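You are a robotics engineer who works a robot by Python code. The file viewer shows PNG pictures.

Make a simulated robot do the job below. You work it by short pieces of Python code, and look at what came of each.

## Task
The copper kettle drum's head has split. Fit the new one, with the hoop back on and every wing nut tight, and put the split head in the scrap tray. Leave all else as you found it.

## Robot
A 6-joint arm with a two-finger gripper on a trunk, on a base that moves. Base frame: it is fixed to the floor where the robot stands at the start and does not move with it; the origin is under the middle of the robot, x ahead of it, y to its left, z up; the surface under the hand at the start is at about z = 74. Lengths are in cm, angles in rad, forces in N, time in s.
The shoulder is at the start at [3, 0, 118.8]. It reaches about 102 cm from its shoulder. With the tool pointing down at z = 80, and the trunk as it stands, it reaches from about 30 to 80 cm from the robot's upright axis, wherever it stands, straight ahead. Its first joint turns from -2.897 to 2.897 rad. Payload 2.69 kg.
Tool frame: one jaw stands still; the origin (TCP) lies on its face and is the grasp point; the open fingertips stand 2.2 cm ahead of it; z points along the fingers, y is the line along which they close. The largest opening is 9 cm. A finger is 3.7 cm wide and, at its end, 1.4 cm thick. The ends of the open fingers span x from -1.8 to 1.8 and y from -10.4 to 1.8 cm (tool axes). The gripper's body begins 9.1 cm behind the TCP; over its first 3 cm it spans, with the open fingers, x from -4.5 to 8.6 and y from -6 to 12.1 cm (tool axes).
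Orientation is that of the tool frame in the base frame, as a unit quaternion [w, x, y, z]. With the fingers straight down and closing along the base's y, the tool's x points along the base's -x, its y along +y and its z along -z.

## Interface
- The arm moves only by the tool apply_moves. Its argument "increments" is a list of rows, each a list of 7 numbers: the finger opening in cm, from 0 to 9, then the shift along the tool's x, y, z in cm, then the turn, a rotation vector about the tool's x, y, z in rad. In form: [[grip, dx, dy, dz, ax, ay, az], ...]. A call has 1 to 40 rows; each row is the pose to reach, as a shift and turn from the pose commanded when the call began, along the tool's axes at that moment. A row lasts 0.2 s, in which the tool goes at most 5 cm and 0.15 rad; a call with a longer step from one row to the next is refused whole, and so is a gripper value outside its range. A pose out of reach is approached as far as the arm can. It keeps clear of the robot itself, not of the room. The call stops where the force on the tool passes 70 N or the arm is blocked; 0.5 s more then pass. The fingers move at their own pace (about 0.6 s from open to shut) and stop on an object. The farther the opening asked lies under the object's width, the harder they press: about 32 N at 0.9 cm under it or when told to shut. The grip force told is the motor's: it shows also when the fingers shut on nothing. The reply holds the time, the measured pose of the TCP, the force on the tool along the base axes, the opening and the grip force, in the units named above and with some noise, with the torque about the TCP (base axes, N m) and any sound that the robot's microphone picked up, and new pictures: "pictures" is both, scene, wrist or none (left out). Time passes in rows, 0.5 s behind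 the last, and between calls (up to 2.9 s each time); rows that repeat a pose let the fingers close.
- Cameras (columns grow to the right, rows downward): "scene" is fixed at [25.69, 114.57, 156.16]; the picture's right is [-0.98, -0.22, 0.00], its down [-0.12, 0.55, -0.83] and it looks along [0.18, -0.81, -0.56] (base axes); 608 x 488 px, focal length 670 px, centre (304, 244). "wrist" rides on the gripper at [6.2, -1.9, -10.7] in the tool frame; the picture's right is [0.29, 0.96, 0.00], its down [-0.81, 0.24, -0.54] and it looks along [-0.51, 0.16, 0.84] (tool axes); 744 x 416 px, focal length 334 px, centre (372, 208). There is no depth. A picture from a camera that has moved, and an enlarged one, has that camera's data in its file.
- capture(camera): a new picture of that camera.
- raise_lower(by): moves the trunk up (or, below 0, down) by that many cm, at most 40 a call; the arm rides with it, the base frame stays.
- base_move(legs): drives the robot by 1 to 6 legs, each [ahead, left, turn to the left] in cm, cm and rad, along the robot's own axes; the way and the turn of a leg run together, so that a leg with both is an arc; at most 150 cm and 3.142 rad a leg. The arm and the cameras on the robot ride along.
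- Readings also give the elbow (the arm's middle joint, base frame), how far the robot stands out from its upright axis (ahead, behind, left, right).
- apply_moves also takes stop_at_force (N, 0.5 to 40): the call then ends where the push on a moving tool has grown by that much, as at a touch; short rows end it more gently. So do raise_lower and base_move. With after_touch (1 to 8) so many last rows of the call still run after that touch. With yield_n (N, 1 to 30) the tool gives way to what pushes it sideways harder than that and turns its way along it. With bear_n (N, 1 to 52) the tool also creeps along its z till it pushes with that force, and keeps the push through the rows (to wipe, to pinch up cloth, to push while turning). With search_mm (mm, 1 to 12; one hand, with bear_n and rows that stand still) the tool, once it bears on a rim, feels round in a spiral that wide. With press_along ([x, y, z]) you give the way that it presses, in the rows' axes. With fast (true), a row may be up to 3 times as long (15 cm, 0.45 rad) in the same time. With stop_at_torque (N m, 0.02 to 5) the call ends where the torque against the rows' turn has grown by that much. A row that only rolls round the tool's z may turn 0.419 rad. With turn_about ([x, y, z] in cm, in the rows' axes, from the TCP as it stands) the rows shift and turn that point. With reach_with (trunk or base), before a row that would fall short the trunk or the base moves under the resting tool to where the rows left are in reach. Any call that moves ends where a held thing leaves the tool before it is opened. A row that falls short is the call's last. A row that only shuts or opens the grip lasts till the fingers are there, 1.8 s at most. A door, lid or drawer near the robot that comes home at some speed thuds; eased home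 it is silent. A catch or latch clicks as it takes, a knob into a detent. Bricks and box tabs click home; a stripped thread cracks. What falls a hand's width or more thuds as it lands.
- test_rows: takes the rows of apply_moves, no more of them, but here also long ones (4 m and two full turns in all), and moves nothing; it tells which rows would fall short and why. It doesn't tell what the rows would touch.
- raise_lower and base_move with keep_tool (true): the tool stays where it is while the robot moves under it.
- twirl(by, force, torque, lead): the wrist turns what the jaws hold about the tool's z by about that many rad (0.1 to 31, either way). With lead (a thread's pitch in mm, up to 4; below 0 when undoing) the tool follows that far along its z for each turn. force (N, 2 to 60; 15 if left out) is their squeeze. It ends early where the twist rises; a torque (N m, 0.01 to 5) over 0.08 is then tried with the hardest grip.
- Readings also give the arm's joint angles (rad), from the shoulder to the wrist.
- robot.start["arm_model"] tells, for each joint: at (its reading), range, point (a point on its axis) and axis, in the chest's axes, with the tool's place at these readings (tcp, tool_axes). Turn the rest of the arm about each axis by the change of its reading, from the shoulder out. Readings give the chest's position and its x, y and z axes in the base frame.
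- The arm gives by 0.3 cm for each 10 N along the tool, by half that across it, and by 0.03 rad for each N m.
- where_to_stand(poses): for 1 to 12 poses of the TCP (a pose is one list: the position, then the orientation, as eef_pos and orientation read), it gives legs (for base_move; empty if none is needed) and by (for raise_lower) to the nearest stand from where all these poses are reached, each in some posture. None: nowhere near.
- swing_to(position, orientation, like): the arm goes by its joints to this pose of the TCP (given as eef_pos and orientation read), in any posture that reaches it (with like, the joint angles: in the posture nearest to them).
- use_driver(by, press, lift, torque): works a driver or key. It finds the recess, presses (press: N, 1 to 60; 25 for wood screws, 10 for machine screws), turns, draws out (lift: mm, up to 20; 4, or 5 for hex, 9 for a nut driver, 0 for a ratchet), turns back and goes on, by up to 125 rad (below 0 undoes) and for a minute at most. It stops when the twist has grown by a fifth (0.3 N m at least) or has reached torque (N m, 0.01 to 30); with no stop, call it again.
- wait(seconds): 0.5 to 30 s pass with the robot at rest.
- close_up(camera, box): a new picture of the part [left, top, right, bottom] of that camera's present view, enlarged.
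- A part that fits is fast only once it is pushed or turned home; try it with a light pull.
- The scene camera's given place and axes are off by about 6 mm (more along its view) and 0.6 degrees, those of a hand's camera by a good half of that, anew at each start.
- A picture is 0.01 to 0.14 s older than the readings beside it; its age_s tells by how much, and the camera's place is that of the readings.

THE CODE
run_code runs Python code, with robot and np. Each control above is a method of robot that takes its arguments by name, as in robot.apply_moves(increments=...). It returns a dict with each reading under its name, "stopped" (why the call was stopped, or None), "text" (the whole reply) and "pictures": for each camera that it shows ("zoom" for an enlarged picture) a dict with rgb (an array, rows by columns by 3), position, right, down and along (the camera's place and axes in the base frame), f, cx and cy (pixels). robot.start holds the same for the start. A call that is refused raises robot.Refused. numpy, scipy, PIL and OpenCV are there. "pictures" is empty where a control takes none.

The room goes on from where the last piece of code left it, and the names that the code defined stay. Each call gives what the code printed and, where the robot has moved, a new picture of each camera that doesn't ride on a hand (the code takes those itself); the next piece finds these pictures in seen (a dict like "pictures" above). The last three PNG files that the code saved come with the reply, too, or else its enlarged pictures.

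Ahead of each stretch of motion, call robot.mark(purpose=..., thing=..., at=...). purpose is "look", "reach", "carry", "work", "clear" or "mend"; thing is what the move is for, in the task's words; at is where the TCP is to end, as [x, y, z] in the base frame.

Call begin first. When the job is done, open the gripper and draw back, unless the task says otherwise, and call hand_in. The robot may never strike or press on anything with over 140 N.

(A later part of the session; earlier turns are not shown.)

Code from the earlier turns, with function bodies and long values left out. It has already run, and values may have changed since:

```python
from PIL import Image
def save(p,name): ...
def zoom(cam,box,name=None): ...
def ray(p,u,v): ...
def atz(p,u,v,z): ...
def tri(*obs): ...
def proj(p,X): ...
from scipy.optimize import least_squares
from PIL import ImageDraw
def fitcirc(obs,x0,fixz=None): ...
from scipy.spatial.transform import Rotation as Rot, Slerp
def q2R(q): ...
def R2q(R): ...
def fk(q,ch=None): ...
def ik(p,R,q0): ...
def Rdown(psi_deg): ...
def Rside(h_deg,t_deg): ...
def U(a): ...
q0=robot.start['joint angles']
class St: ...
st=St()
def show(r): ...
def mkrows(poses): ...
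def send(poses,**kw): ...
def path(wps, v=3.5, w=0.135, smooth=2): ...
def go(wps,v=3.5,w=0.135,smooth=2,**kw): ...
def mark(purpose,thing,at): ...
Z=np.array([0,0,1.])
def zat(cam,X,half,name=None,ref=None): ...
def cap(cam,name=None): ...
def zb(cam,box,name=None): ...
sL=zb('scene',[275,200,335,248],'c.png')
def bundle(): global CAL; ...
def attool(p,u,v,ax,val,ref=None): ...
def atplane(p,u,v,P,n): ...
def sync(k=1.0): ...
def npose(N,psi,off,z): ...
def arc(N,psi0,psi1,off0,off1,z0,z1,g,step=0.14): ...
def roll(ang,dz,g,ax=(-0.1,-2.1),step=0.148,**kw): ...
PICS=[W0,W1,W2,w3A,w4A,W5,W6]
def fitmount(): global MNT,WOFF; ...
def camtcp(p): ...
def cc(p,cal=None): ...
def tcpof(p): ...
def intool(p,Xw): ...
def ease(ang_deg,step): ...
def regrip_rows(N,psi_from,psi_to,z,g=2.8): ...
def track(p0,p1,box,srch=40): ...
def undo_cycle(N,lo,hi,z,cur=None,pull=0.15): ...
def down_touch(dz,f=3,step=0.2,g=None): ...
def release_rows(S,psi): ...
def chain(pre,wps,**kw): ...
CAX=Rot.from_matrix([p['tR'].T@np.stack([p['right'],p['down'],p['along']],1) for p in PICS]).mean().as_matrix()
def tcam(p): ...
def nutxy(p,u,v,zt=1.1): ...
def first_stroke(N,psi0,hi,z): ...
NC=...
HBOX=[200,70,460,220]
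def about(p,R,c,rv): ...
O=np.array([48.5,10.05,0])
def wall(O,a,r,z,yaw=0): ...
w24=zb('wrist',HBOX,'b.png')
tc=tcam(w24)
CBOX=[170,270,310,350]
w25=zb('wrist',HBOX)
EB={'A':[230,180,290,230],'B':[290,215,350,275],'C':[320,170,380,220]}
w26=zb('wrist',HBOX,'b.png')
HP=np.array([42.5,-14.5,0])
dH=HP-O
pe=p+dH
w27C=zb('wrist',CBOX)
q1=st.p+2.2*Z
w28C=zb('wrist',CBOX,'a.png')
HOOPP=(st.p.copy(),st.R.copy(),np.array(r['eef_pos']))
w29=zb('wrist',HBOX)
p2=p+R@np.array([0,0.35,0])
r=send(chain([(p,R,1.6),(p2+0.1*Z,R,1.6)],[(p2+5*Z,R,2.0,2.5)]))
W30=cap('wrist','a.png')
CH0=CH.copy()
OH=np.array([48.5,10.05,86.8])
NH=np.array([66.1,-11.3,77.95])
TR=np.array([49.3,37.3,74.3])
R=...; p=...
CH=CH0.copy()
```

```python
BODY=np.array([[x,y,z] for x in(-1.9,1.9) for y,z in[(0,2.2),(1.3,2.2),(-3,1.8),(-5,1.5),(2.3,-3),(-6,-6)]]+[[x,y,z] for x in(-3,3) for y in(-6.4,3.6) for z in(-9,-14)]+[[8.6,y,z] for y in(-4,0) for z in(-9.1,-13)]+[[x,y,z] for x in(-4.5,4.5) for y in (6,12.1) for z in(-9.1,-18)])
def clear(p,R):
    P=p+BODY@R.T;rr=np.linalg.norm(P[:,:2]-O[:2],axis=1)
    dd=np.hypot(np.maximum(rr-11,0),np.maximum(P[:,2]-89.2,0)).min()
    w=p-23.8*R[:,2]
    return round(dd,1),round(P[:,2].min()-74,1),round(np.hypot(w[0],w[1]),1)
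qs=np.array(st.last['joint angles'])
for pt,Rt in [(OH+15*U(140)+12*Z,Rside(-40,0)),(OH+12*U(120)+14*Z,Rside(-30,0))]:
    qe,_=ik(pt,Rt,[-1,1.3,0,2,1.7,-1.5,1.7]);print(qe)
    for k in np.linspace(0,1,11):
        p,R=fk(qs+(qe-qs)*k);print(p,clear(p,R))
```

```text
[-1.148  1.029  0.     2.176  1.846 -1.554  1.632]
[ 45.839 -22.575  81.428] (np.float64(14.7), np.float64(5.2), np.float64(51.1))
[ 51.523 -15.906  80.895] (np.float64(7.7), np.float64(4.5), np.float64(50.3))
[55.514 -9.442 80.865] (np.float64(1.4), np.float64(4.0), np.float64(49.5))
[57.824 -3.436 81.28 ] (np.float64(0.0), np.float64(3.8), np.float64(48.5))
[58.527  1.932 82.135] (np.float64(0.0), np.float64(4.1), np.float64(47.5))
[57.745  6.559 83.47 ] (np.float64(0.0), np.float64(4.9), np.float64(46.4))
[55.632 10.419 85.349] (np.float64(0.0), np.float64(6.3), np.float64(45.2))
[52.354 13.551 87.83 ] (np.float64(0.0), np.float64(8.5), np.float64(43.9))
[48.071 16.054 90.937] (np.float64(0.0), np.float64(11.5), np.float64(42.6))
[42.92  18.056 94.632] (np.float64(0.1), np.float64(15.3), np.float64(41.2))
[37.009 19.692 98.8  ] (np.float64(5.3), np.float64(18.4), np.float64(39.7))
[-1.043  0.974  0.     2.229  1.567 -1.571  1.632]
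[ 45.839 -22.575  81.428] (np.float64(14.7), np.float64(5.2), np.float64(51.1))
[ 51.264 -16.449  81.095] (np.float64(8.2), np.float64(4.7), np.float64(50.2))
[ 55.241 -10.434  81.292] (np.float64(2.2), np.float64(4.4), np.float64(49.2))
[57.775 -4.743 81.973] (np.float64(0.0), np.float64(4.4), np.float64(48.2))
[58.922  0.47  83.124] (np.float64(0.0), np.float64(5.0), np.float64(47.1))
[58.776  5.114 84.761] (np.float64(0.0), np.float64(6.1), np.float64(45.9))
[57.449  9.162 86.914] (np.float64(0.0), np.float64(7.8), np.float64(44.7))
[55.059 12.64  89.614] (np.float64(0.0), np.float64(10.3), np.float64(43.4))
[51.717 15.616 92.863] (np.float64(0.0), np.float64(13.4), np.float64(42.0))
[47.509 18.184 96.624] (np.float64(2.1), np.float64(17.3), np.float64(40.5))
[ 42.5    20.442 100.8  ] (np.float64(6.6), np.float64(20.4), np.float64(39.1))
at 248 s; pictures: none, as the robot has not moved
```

```python
qv=np.array([0.05,0.62,0,2.2,0.3,-0.6,1.95]);pv,Rv=fk(qv);print(pv,Rv[:,2])
print([clear(*fk(qs+(qv-qs)*k)) for k in np.linspace(0,1,8)])
assert min(clear(*fk(qs+(qv-qs)*k))[0] for k in np.linspace(0,1,20))>3
pre=OH+13*U(140)+0.4*Z;Ro=Rside(-40,0)
mark('reach','split head',pre)
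r=robot.swing_to(position=pv.tolist(),orientation=[float(v) for v in R2q(Rv)],like=qv.tolist());st.p,st.R=pv,Rv;show(r)
assert not r['stopped']
rows=path([(OH+11*U(118)+12*Z,Rside(-28,8),2.8),(OH+15.5*U(137)+7*Z,Ro,2.8),(OH+15*U(140)+0.4*Z,Ro,2.8),(pre,Ro,2.8,1.5)],smooth=3)
q=np.array(r['joint angles'])
for p,R,g in rows: q,_=ik(p,R,q);print(p,clear(p,R),q)
print(robot.test_rows(increments=mkrows(rows))['text'])
```

```text
[ 63.536  -6.993 100.74 ] [ 0.763 -0.205 -0.613]
[(np.float64(14.7), np.float64(5.2), np.float64(51.1)), (np.float64(12.7), np.float64(6.9), np.float64(50.5)), (np.float64(10.9), np.float64(8.6), np.float64(49.8)), (np.float64(9.8), np.float64(10.5), np.float64(49.1)), (np.float64(8.9), np.float64(12.8), np.float64(48.2)), (np.float64(9.1), np.float64(15.4), np.float64(47.4)), (np.float64(9.9), np.float64(18.4), np.float64(46.4)), (np.float64(11.2), np.float64(21.6), np.float64(45.4))]
t 250.6 pos [63.61, -7.07, 100.62] dpos [ 0.074 -0.077 -0.12 ] drot [ 0.     0.001 -0.003] F [0.4, -0.2, 0.2] T [-0.02, -0.02, -0.01] open 2.02 0.1 q [0.049, 0.611, 0.0, 2.208, 0.305, -0.599, 1.948]  
[ 63.122  -6.444 100.7  ] (np.float64(10.9), np.float64(21.6), np.float64(44.9)) [ 0.033  0.619  0.     2.216  0.327 -0.626  1.933]
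[ 62.127  -5.127 100.605] (np.float64(9.8), np.float64(21.4), np.float64(43.7)) [-0.01   0.62   0.     2.251  0.387 -0.688  1.899]
[ 60.552  -3.041 100.454] (np.float64(7.9), np.float64(21.2), np.float64(41.9)) [-0.081  0.626  0.     2.299  0.477 -0.785  1.858]
[ 58.563  -0.407 100.263] (np.float64(6.1), np.float64(20.9), np.float64(40.0)) [-0.18   0.643  0.     2.349  0.587 -0.902  1.824]
[ 56.574   2.228 100.072] (np.float64(5.5), np.float64(20.7), np.float64(38.4)) [-0.286  0.668  0.     2.385  0.699 -1.009  1.803]
[54.586  4.862 99.881] (np.float64(5.2), np.float64(20.4), np.float64(37.3)) [-0.397  0.701  0.     2.406  0.815 -1.105  1.789]
[52.597  7.496 99.689] (np.float64(5.0), np.float64(20.2), np.float64(36.5)) [-0.512  0.738  0.     2.412  0.936 -1.186  1.777]
[50.608 10.131 99.498] (np.float64(4.9), np.float64(20.1), np.float64(36.2)) [-0.627  0.779  0.     2.404  1.059 -1.254  1.763]
[48.619 12.765 99.307] (np.float64(4.7), np.float64(19.9), np.float64(36.3)) [-0.74   0.822  0.     2.383  1.183 -1.31   1.742]
[46.63  15.4   99.116] (np.float64(4.6), np.float64(19.8), np.float64(36.7)) [-0.847  0.865  0.     2.35   1.303 -1.36   1.711]
[44.552 17.678 98.632] (np.float64(4.2), np.float64(19.4), np.float64(37.5)) [-0.943  0.917  0.     2.304  1.426 -1.406  1.681]
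[42.308 19.283 97.593] (np.float64(3.2), np.float64(18.3), np.float64(38.4)) [-1.027  0.983  0.     2.243  1.557 -1.452  1.664]
[40.025 20.157 95.922] (np.float64(1.8), np.float64(16.1), np.float64(39.3)) [-1.093  1.064  0.     2.171  1.689 -1.495  1.66 ]
[38.301 20.281 93.487] (np.float64(2.0), np.float64(13.3), np.float64(39.9)) [-1.13   1.152  0.     2.099  1.784 -1.521  1.675]
[37.363 20.101 90.823] (np.float64(2.3), np.float64(10.5), np.float64(40.1)) [-1.145  1.233  0.     2.037  1.833 -1.532  1.694]
[37.455 19.563 88.725] (np.float64(1.5), np.float64(8.3), np.float64(39.8)) [-1.136  1.289  0.     2.001  1.832 -1.532  1.714]
[37.876 19.011 87.492] (np.float64(0.8), np.float64(7.1), np.float64(39.5)) [-1.12   1.321  0.     1.984  1.815 -1.531  1.729]
[38.315 18.596 87.2  ] (np.float64(0.3), np.float64(6.8), np.float64(39.4)) [-1.105  1.328  0.     1.982  1.8   -1.532  1.735]
[38.541 18.406 87.2  ] (np.float64(0.0), np.float64(6.8), np.float64(39.4)) [-1.097  1.328  0.     1.984  1.792 -1.533  1.737]
every row is in reach
at 251 s; pictures: scene
```

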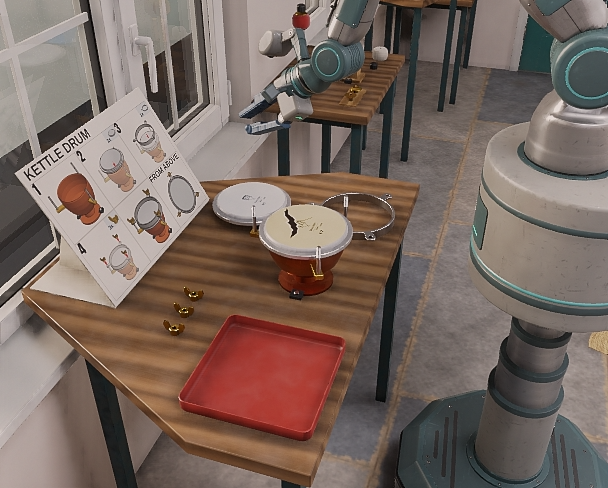

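```python
W31=cap('wrist');PICS.append(W31)
sOld=zoom('scene',[245,180,365,305])
r=send(rows)
W32=cap('wrist','a.png');PICS.append(W32);w32=zb('wrist',[190,0,510,260],'b.png');s32=zoom('scene',[280,185,420,300],'c.png')
```

```text
t 254.7 pos [38.52, 18.42, 87.17] dpos [-0.021  0.014 -0.03 ] drot [-0.003  0.    -0.001] F [-1.1, 0.2, -0.2] T [0.02, 0.02, -0.02] open 2.88 0.0 q [-1.1, 1.325, 0.0, 1.993, 1.794, -1.532, 1.742]  
   > joints allow a turn about the tool's z of: [1.222, -4.712]
at 255 s; pictures: scene, a.png, b.png, c.png
```

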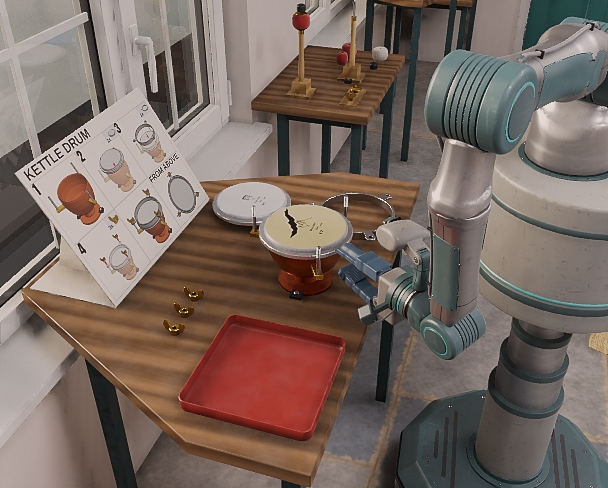

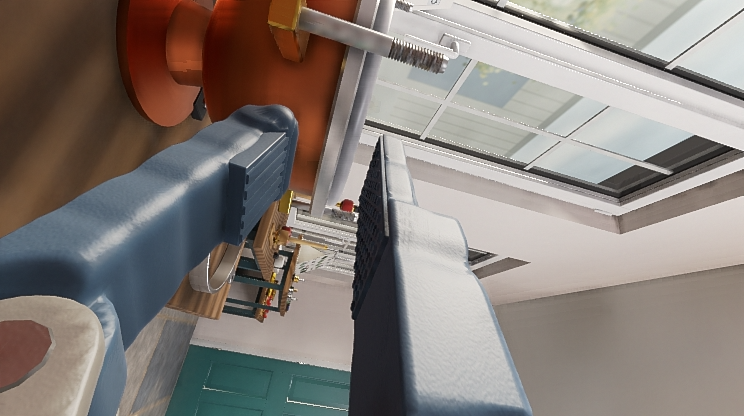

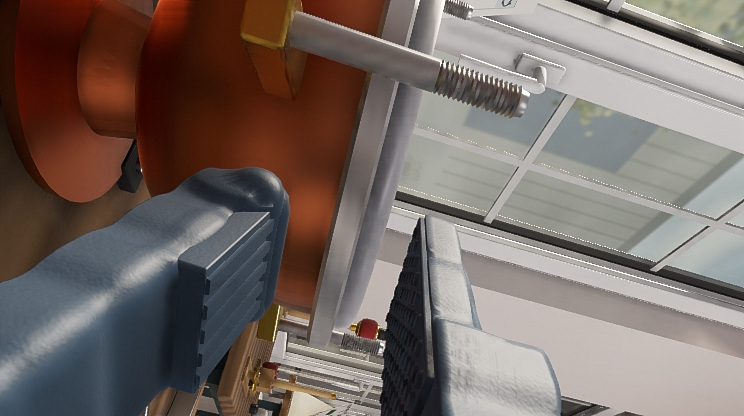

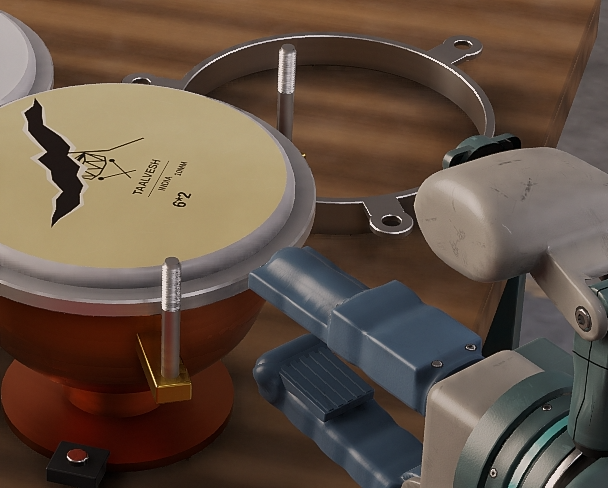

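```python
def stp(p): return 0.55*p['tp']+0.45*camtcp(p)
def wc(p,tcp=None):
    t=tcam(p);tcp=stp(p) if tcp is None else tcp
    R=np.stack([p['right'],p['down'],p['along']],1)@CAX.T;R=Rot.from_matrix([R,p['tR']]).mean().as_matrix()
    return dict(position=tcp+R@t['position'],right=R@t['right'],down=R@t['down'],along=R@t['along'],f=p['f'],cx=p['cx'],cy=p['cy'])
def circ(c,r,R=np.eye(3),n=120): a=np.linspace(0,2*np.pi,n);return np.asarray(c)+r*np.stack([np.cos(a),np.sin(a),0*a],1)@R.T
def overlay(p,cam,curves,name):
    im=Image.fromarray(p['rgb']).convert('RGB');d=ImageDraw.Draw(im)
    for P,col in curves:
        ok=(P-cam['position'])@cam['along']>0.5
        for u,v in proj(cam,P[ok]): d.ellipse([u-1,v-1,u+1,v+1],fill=col)
    im.save(name)
w32b=zb('wrist',[250,100,450,230])
cv=[(circ([48.5,10.05,85.25],8.9),'lime'),(circ([48.5,10.05,85.97],8.9),'cyan'),(circ([48.5,10.05,86.78],7.6),'red'),(circ([48.5,10.05,85.25],7.6),'yellow')]
overlay(w32b,wc(w32b),cv,'a.png');overlay(w32,wc(w32),cv,'b.png');overlay(sOld,cc(sOld),cv,'c.png')
```

```text
at 255 s; pictures: a.png, b.png, c.png
```

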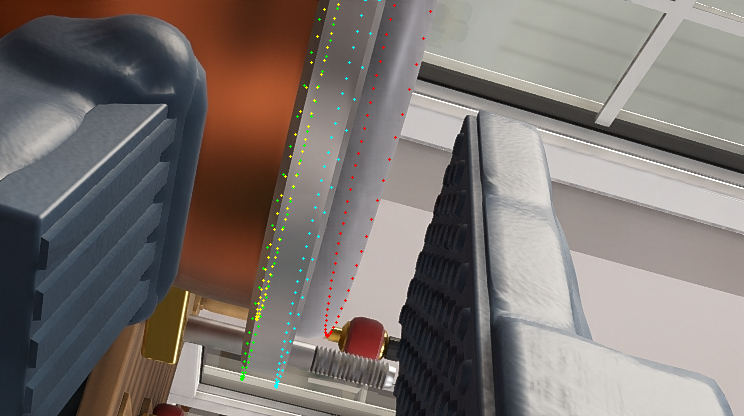

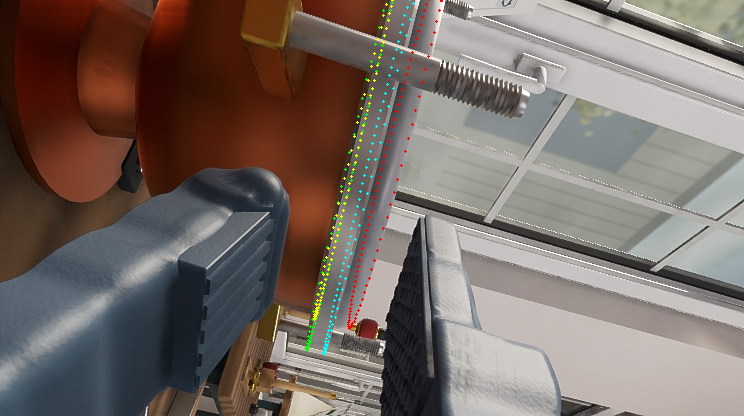

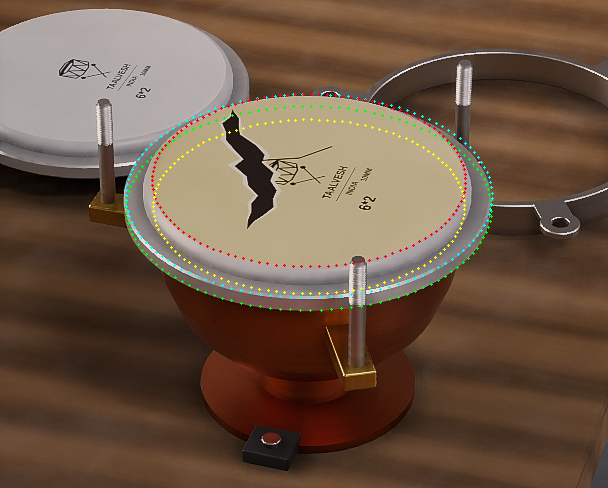

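```python
def touch_move(vec,f=2.0,step=0.15,g=None,**kw):
    vec=np.array(vec,float);L=np.linalg.norm(vec);n=int(np.ceil(L/step));p=st.p.copy();R=st.R.copy();u=vec/L
    r=send([(p+vec*k/n,R,st.g if g is None else g) for k in range(1,n+1)],stop_at_force=f,**kw)
    if r['stopped']: st.R=R;st.p=p+u*((np.array(r['eef_pos'])-p)@u)
    return r
def side(Oc,a,r,z): return np.r_[Oc[:2],z]+r*U(a)
mark('reach','split head',side(O,140,9.2,86.85))
r=go([(side(O,140,11.3,87.05),Ro,2.1,1.2),(side(O,140,9.9,87.02),Ro,2.1,0.7)],smooth=1,stop_at_force=4)
assert not r['stopped']
r=touch_move(-1.1*U(140))
GBOX=[250,100,450,230]
W33=cap('wrist','a.png');PICS.append(W33);w33=zb('wrist',GBOX,'b.png');s33=zoom('scene',[290,210,380,280],'c.png')
print((stp(w33)-O)@U(140))
```

```text
t 256.4 pos [40.88, 16.46, 87.06] dpos [-0.036  0.046  0.04 ] drot [-0.005  0.001  0.001] F [-0.4, 0.2, 0.0] T [0.0, 0.02, 0.01] open 2.09 0.1 q [-1.019, 1.33, 0.0, 2.002, 1.714, -1.545, 1.756]  
   > joints allow a turn about the tool's z of: [1.222, -4.712]
t 258.6 pos [41.45, 15.98, 86.96] dpos [-0.309  0.273 -0.06 ] drot [-0.004  0.003 -0.001] F [-0.3, 0.1, 0.5] T [0.01, 0.06, -0.01] open 2.09 0.0 q [-0.995, 1.33, 0.0, 2.005, 1.691, -1.548, 1.761] STOP stopped in row 8: the force on the tool changed by as much as was asked; the commanded pose now lies on the row's line, as far along as the tool got
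   > joints allow a turn about the tool's z of: [1.222, -4.712]
   > stopped in row 8: the force on the tool changed by as much as was asked; the commanded pose now lies on the row's line, as far along as the tool got
9.18880147648659
at 259 s; pictures: scene, a.png, b.png, c.png
```

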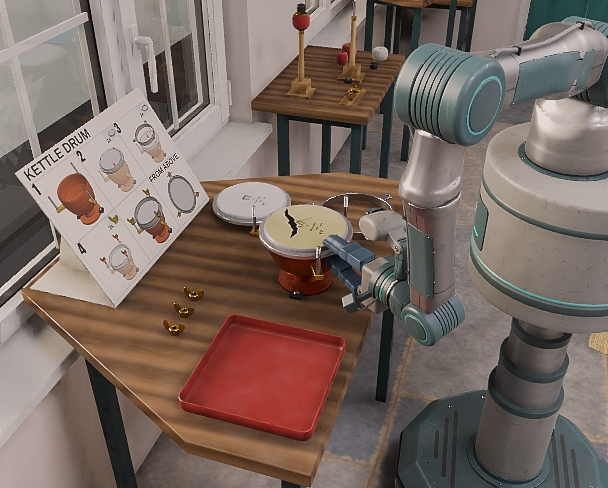

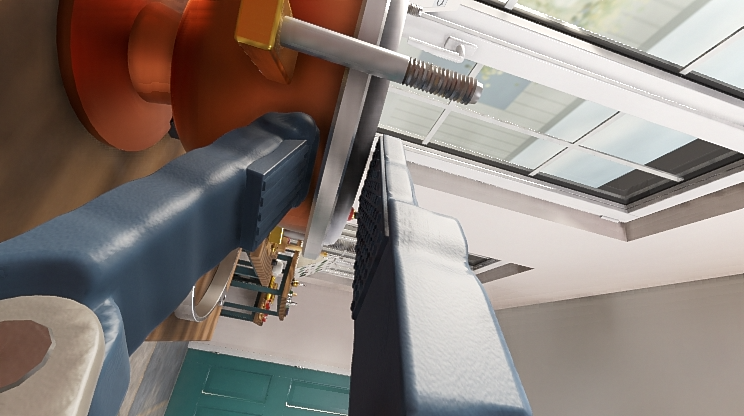

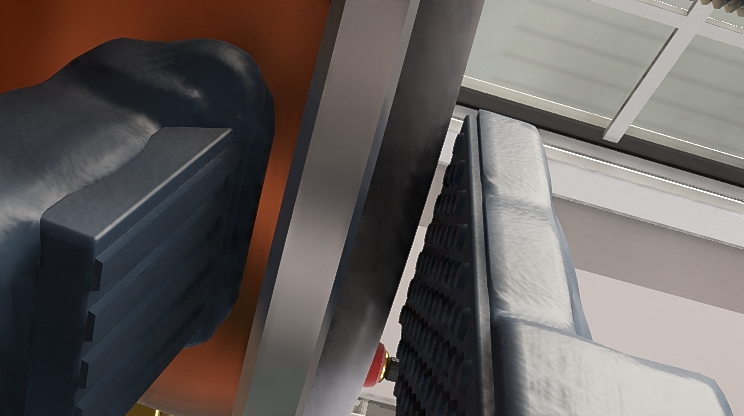

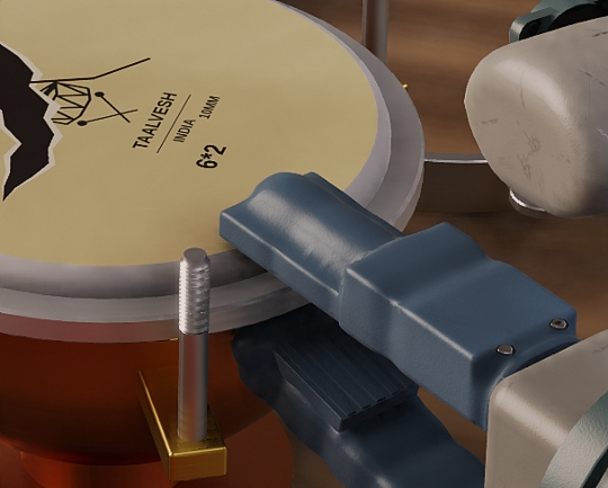

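```python
p=st.p-0.12*Z;R=st.R.copy()
r=send([(p,R,2.1),(p,R,0.0)])
w34=zb('wrist',GBOX);PICS.append(w34);W34=cap('wrist');OLD0=(st.p.copy(),st.R.copy(),stp(w34))
TBOX=[300,0,500,112];LBOX=[230,190,370,270]
w34T=zb('wrist',TBOX);w34L=zb('wrist',LBOX);s34=zoom('scene',[245,180,365,305])
mark('carry','split head',p+1.0*Z)
r=send([(p+Z*d,R,0.0) for d in (0.25,0.6,1.0)],stop_at_force=8)
W35=cap('wrist','a.png');PICS.append(W35);w35=zb('wrist',GBOX,'b.png');s35=zoom('scene',[245,180,365,305],'c.png')
```

```text
t 259.4 pos [41.45, 15.95, 86.98] dpos [ 0.007 -0.022  0.08 ] drot [-0.008 -0.005  0.002] F [-0.1, -0.3, 2.7] T [-0.27, -0.32, 0.04] open 1.56 31.6 q [-0.995, 1.337, 0.0, 2.0, 1.691, -1.559, 1.766]  
   > joints allow a turn about the tool's z of: [1.222, -4.712]
t 261.2 pos [41.52, 15.85, 87.9] dpos [ 0.077 -0.122  0.   ] drot [-0.003 -0.004  0.003] F [0.8, 0.1, 0.9] T [-0.09, -0.12, 0.03] open 1.48 32.5 q [-0.993, 1.309, 0.0, 2.026, 1.688, -1.553, 1.766]  
   > joints allow a turn about the tool's z of: [1.222, -4.712]
at 261 s; pictures: scene, a.png, b.png, c.png
```

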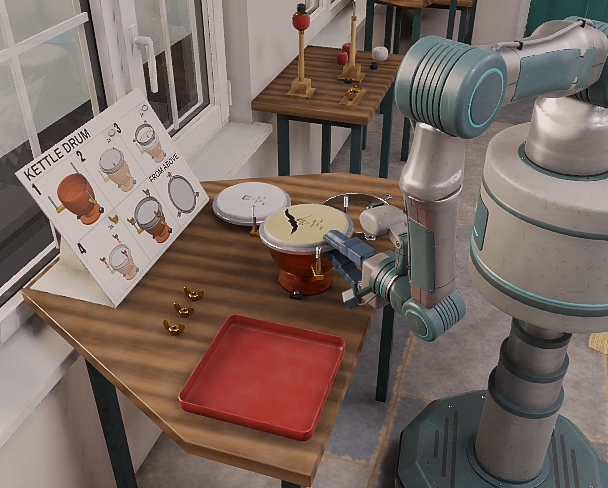

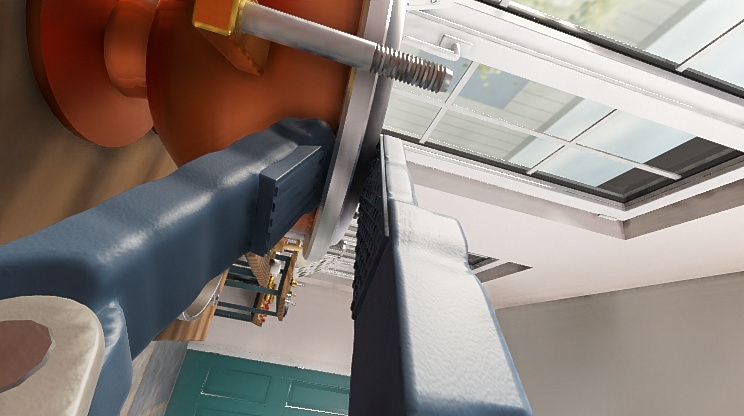

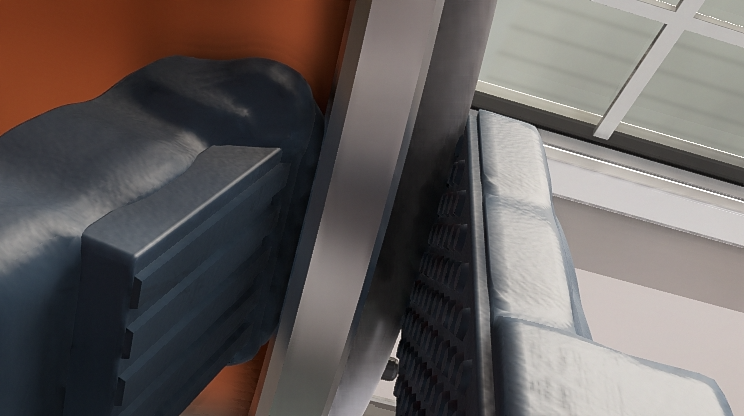

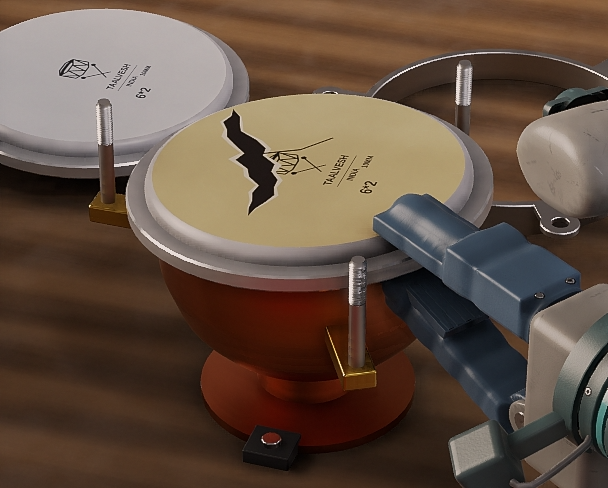

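```python
p=st.p.copy()
mark('carry','split head',p+1.3*Z)
r=send([(p+Z*d,R,0.0) for d in (0.4,0.9,1.3)],stop_at_force=8)
W36=cap('wrist','a.png');PICS.append(W36);w36=zb('wrist',GBOX,'b.png');s36=zoom('scene',[245,180,365,305],'c.png')
```

```text
t 262.1 pos [41.52, 15.86, 89.08] dpos [ 0.077 -0.112 -0.12 ] drot [-0.001  0.001  0.002] F [1.7, -0.7, -0.4] T [-0.06, -0.01, -0.07] open 1.39 31.8 q [-0.993, 1.276, 0.0, 2.051, 1.689, -1.548, 1.754]  
   > joints allow a turn about the tool's z of: [1.222, -4.712]
at 262 s; pictures: scene, a.png, b.png, c.png
```

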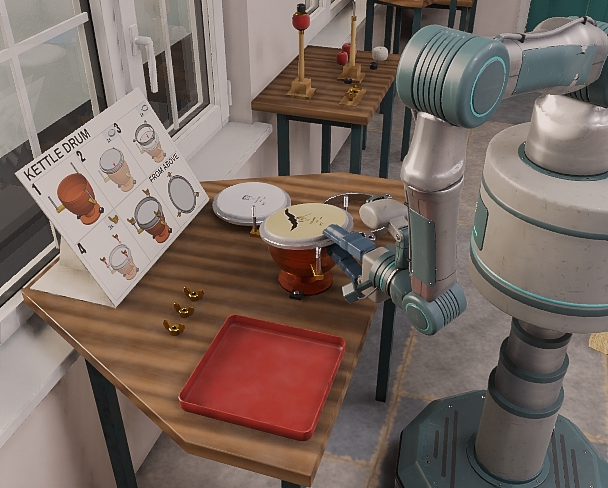

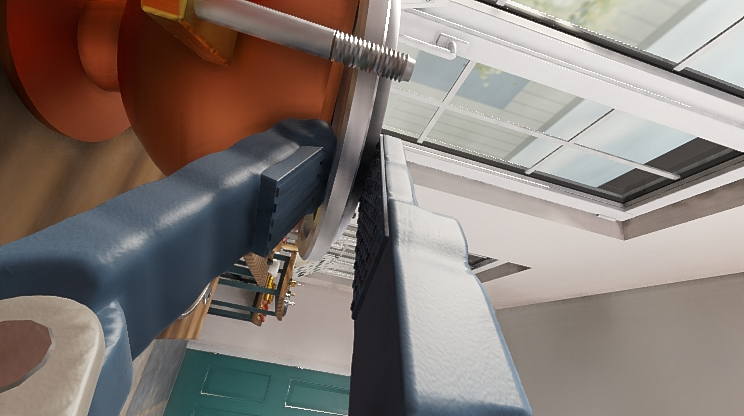

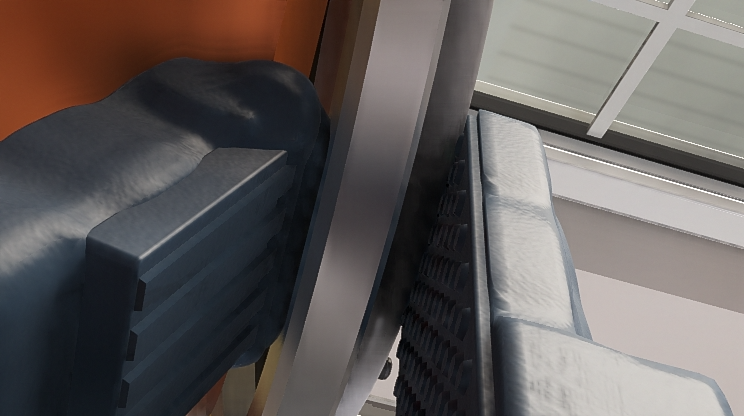

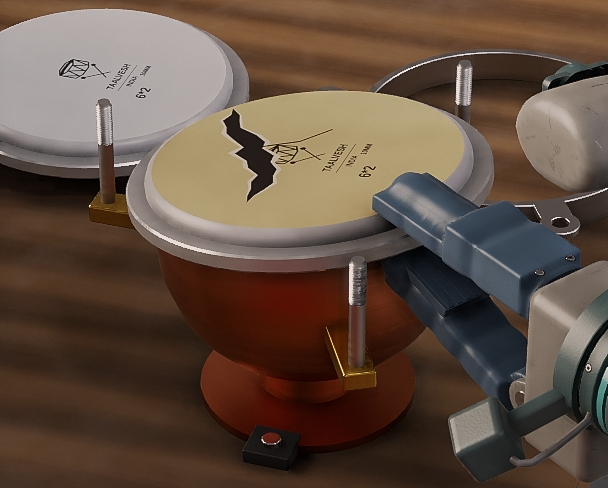

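```python
p=st.p.copy();v=1.6*Z-0.45*U(140)
mark('carry','split head',p+v)
r=send([(p+v*k,R,0.0) for k in (0.25,0.5,0.75,1)],stop_at_force=8)
W37=cap('wrist','a.png');PICS.append(W37);w37=zb('wrist',GBOX,'b.png');s37=zoom('scene',[245,180,365,305],'c.png')
```

```text
t 263.3 pos [42.04, 15.57, 90.98] dpos [ 0.252 -0.112  0.18 ] drot [-0.004 -0.001  0.002] F [1.2, -0.9, -0.1] T [-0.03, -0.07, 0.06] open 1.28 31.7 q [-0.981, 1.232, 0.0, 2.089, 1.674, -1.553, 1.751]  
   > joints allow a turn about the tool's z of: [1.222, -4.712]
at 263 s; pictures: scene, a.png, b.png, c.png
```

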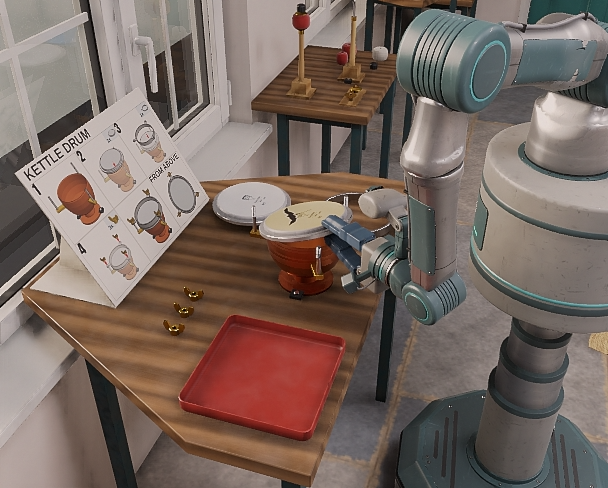

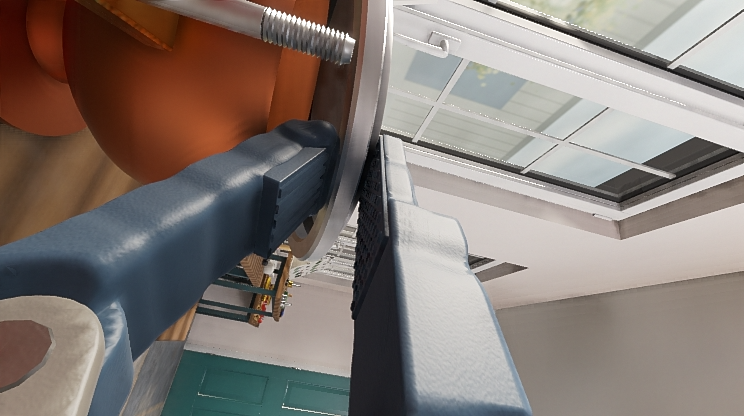

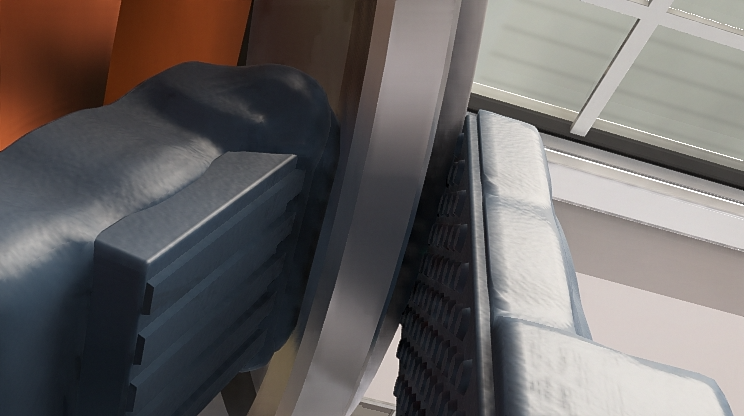

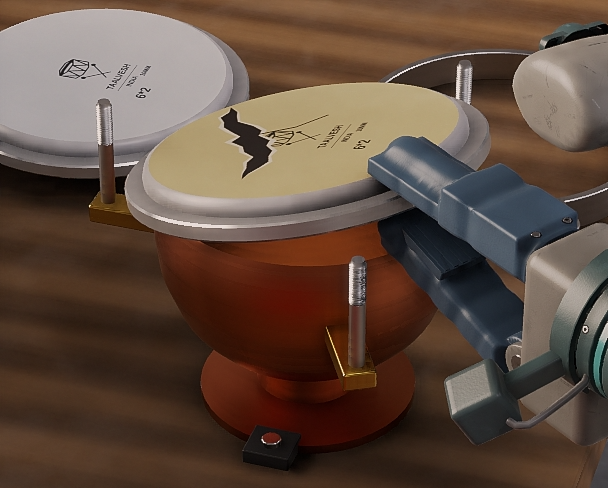

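```python
v=1.8*U(-17)-0.42*Z
mark('work','split head',st.p+v)
r=touch_move(v,f=3.5,step=0.2)
W38=cap('wrist','a.png');PICS.append(W38);w38=zb('wrist',GBOX,'b.png');s38=zoom('scene',[245,180,365,305],'c.png')
```

```text
t 265.8 pos [43.23, 15.12, 90.47] dpos [-0.279 -0.036  0.09 ] drot [-0.007 -0.009 -0.003] F [-0.1, -0.7, 2.3] T [-0.18, -0.17, -0.1] open 1.28 32.1 q [-0.944, 1.248, 0.0, 2.061, 1.648, -1.571, 1.74] STOP stopped in row 10: the force on the tool changed by as much as was asked; the commanded pose now lies on the row's line, as far along as the tool got
   > joints allow a turn about the tool's z of: [1.222, -4.712]
   > stopped in row 10: the force on the tool changed by as much as was asked; the commanded pose now lies on the row's line, as far along as the tool got
at 266 s; pictures: scene, a.png, b.png, c.png
```

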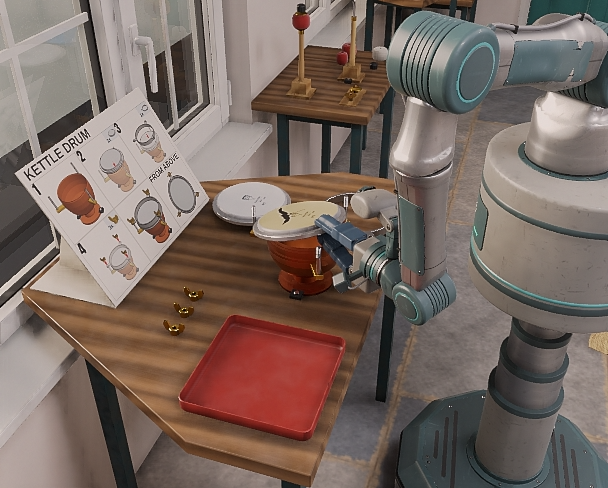

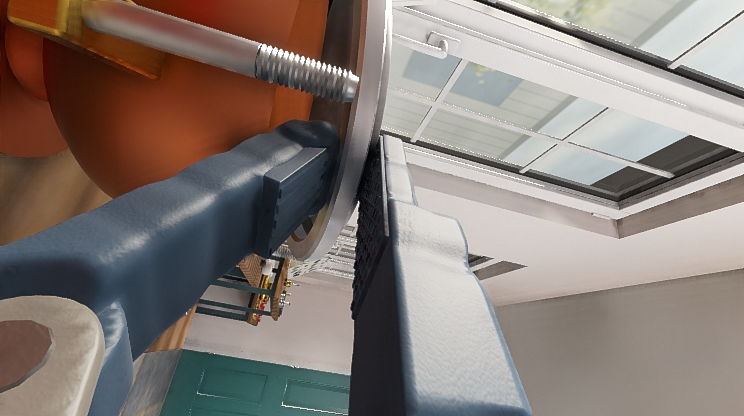

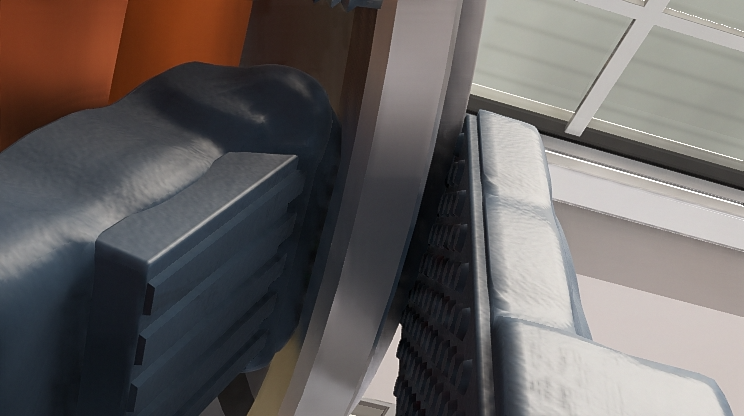

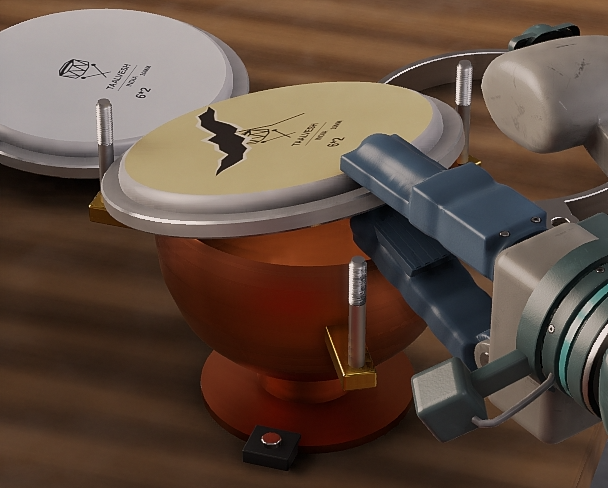

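```python
def bulb(g): return np.array([0,-(g+0.7),-8+np.sqrt(9.17**2-(3.9-g)**2)])
bc=st.p+st.R@bulb(1.28)
rows=[]
for t,g in [(0,1.65),(5,1.65),(10,1.95),(13.5,1.95)]:
    Rk=Rside(-40,t);rows.append((bc-Rk@bulb(g),Rk,g))
v=0.85*(U(-24)*0.97-0.24*Z)
for k in (0.35,0.7,1): rows.append((bc+v*k-Rk@bulb(1.95),Rk,1.95))
mark('reach','split head',rows[-1][0])
r=send(rows,stop_at_force=8)
W39=cap('wrist','a.png');PICS.append(W39);w39=zb('wrist',GBOX,'b.png');s39=zoom('scene',[245,180,365,305],'c.png');w39L=zb('wrist',LBOX);w39T=zb('wrist',TBOX)
```

```text
t 266.7 pos [43.23, 15.2, 90.82] dpos [-1.143  0.606 -0.238] drot [-0.159 -0.181 -0.002] F [0.6, 0.6, -0.3] T [0.01, -0.04, -0.02] open 1.59 0.0 q [-0.946, 1.237, 0.0, 2.066, 1.648, -1.564, 1.731] STOP stopped in row 2: the force on the tool changed by as much as was asked; the commanded pose now lies on the row's line, as far along as the tool got
   > joints allow a turn about the tool's z of: [1.222, -4.712]
   > stopped in row 2: the force on the tool changed by as much as was asked; the commanded pose now lies on the row's line, as far along as the tool got
at 267 s; pictures: scene, a.png, b.png, c.png
```

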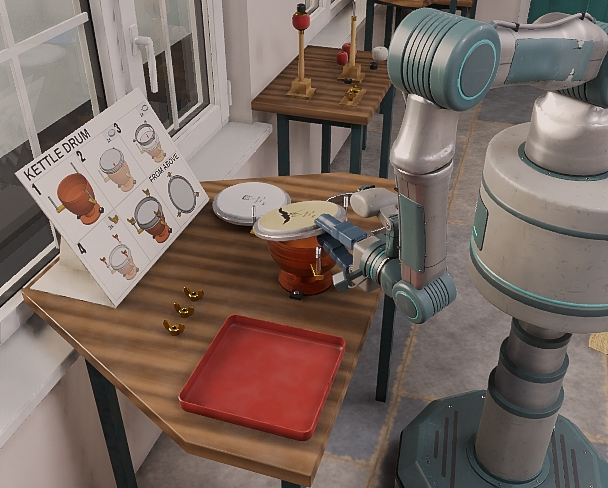

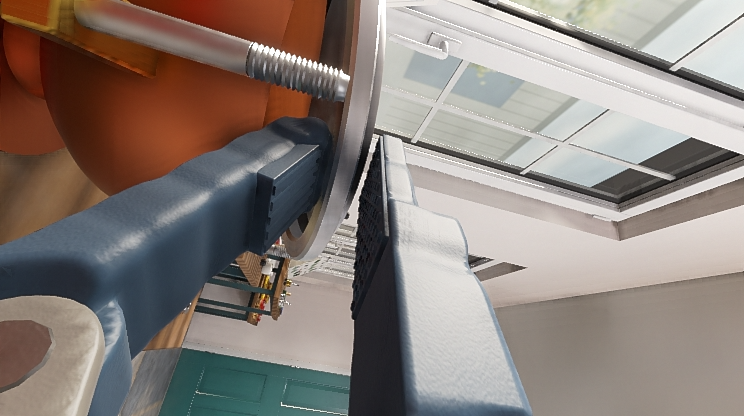

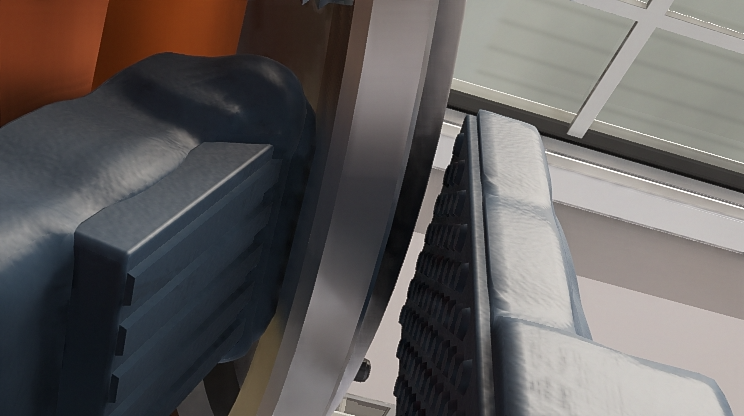

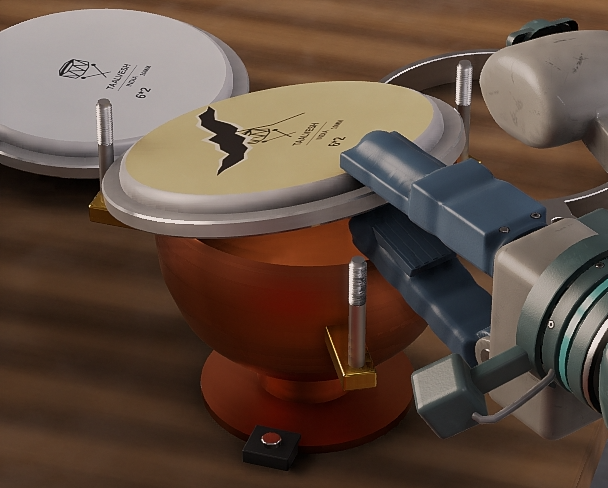

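```python
bc=st.p+st.R@bulb(1.59)
rows=[(st.p.copy(),st.R.copy(),1.95)]
bc=bc-0.1*Z
for t in (4.5,9,13.5):
    Rk=Rside(-40,t);rows.append((bc-Rk@bulb(1.95),Rk,1.95))
v=0.85*(U(-24)*0.97-0.24*Z)
for k in (0.35,0.7,1): rows.append((bc+v*k-Rk@bulb(1.95),Rk,1.95))
r=send(rows,stop_at_force=10)
W39=cap('wrist','a.png');PICS.append(W39);w39=zb('wrist',GBOX,'b.png');s39=zoom('scene',[245,180,365,305],'c.png');w39L=zb('wrist',LBOX);w39T=zb('wrist',TBOX)
```

```text
t 268.4 pos [44.33, 14.45, 90.94] dpos [-0.081 -0.036 -0.092] drot [0.006 0.003 0.005] F [0.5, -0.2, -0.1] T [0.04, -0.03, 0.01] open 1.9 0.1 q [-0.895, 1.077, 0.0, 2.18, 1.557, -1.33, 1.696]  
   > joints allow a turn about the tool's z of: [1.222, -4.712]
at 268 s; pictures: scene, a.png, b.png, c.png
```

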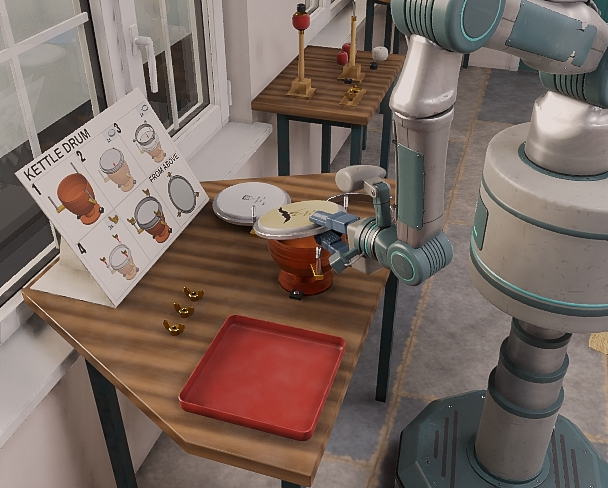

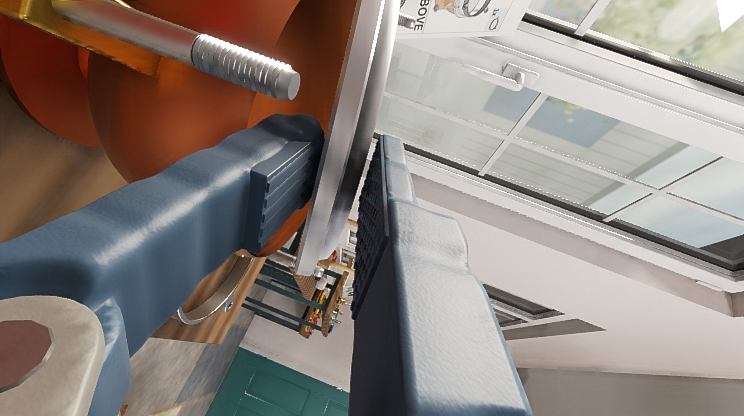

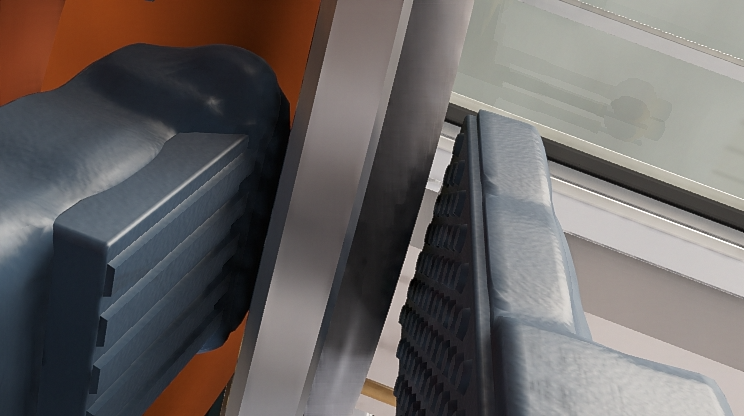

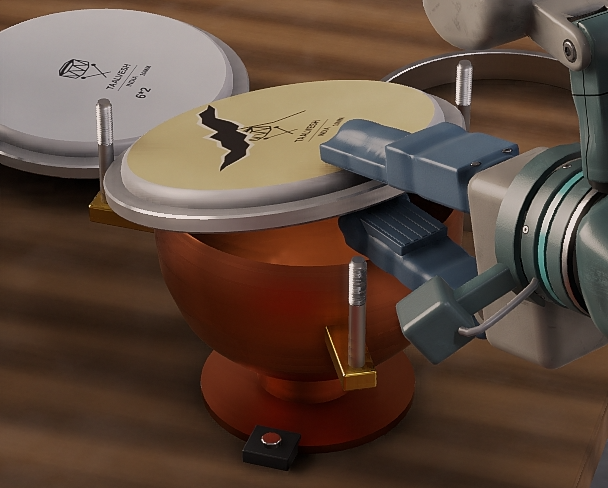

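```python
sL2=zoom('scene',[268,198,328,246],'a.png');save(w39L,'b.png');save(w34L,'c.png')
```

```text
at 268 s; pictures: a.png, b.png, c.png
```

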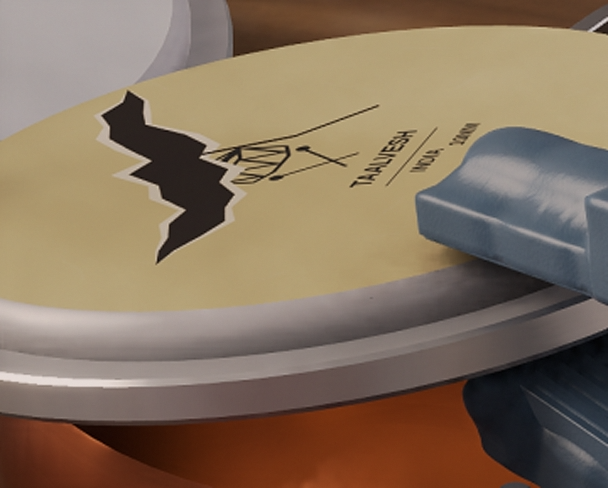

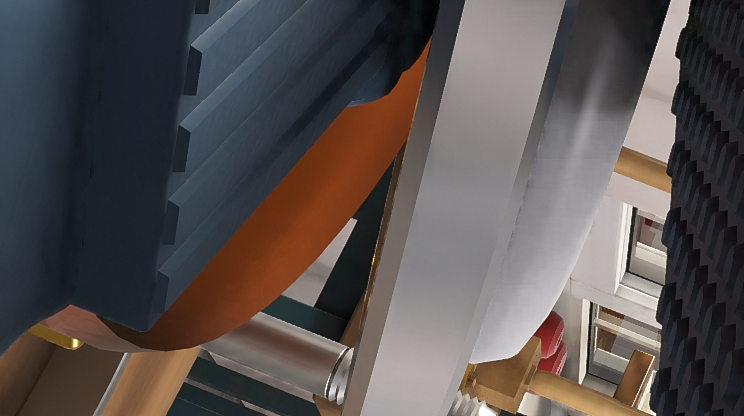

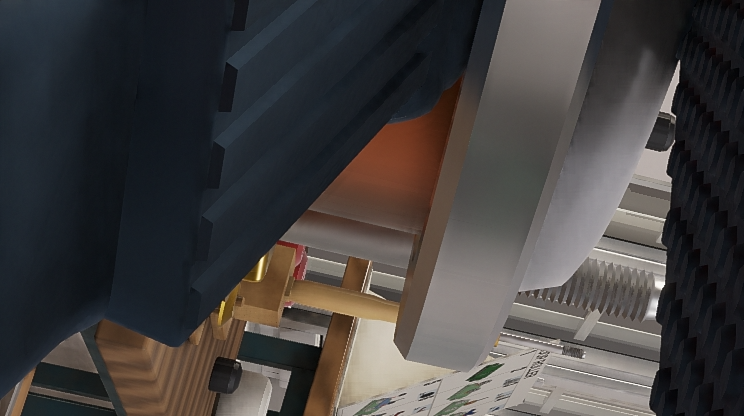

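```python
def tangent_z(p,u,v,xc,rad=8.9):
    o,d=ray(tcam(p),u,v);d2=d[[0,2]]/np.linalg.norm(d[[0,2]]);n=np.array([d2[1],-d2[0]])
    return (rad-(xc-o[0])*n[0])/n[1]+o[2]
print(tangent_z(w34L,445,366,0),tangent_z(W39,303,275.5,0),tangent_z(W39,303,275.5,-0.3))
OHc=np.array([48.52,10.05,86.75])
hp=[atz(cc(sL),u,v,86.75)-OHc for u,v in[(122,81),(160,392),(304.5,233),(279,276),(381,179),(441,233),(391,320),(110,225)]]
ob=[(128,89),(155,265),(303,149),(276,178),(379,105),(437,128),(386,186),(111,175)]
def res(x):
    Rm=Rot.from_rotvec(x[3:]).as_matrix();P=x[:3]+np.array(hp)@Rm.T
    top=st.R.T@(x[:3]+Rm@(7.6*U(140))-stp(w39))
    return np.r_[(proj(cc(sL2),P)-ob).ravel(),(top[1]+0.4)/0.05]
s=least_squares(res,np.r_[50,9.5,88.5,0,0,0]);print(s.x,np.abs(s.fun).max(),st.R.T@(s.x[:3]-stp(w39)),st.R.T@Rot.from_rotvec(s.x[3:]).as_matrix()[:,2])
```

```text
9.212502422488905 7.961945706694889 8.261549992056798
[50.252  8.645 88.212  0.194  0.213  0.016] 1.2702321192353452 [-0.69  -0.758  8.688] [-0.01   0.999  0.052]
at 268 s; pictures: none, as the robot has not moved
```

```python
R=st.R.copy();p=st.p+0.36*(U(-27)*0.97-0.24*Z)-0.1*R[:,1]
mark('reach','split head',p)
r=send([(p,R,1.95),(p,R,0.0)])
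w40=zb('wrist',GBOX);W40=cap('wrist')
mark('carry','split head',p+0.5*Z)
r=go([(p+0.5*Z,Rside(-40,4),0.0)],w=0.05,smooth=1,stop_at_force=8)
W41=cap('wrist','a.png');PICS.append(W41);w41=zb('wrist',GBOX,'b.png');s41=zoom('scene',[245,180,365,305],'c.png')
```

```text
t 269.3 pos [44.69, 14.24, 90.64] dpos [-0.014 -0.102 -0.208] drot [-0.001 -0.003  0.005] F [0.1, -0.5, 1.5] T [-0.22, -0.19, 0.03] open 1.27 32.0 q [-0.885, 1.087, 0.0, 2.171, 1.548, -1.339, 1.695]  
   > joints allow a turn about the tool's z of: [1.222, -4.712]
t 270.8 pos [44.57, 14.31, 91.34] dpos [-0.134 -0.032 -0.008] drot [ 0.004 -0.004  0.003] F [-0.5, -0.1, 1.7] T [-0.22, -0.18, -0.05] open 0.99 32.5 q [-0.902, 1.176, 0.0, 2.112, 1.585, -1.501, 1.728]  
   > joints allow a turn about the tool's z of: [1.222, -4.712]
at 271 s; pictures: scene, a.png, b.png, c.png
```

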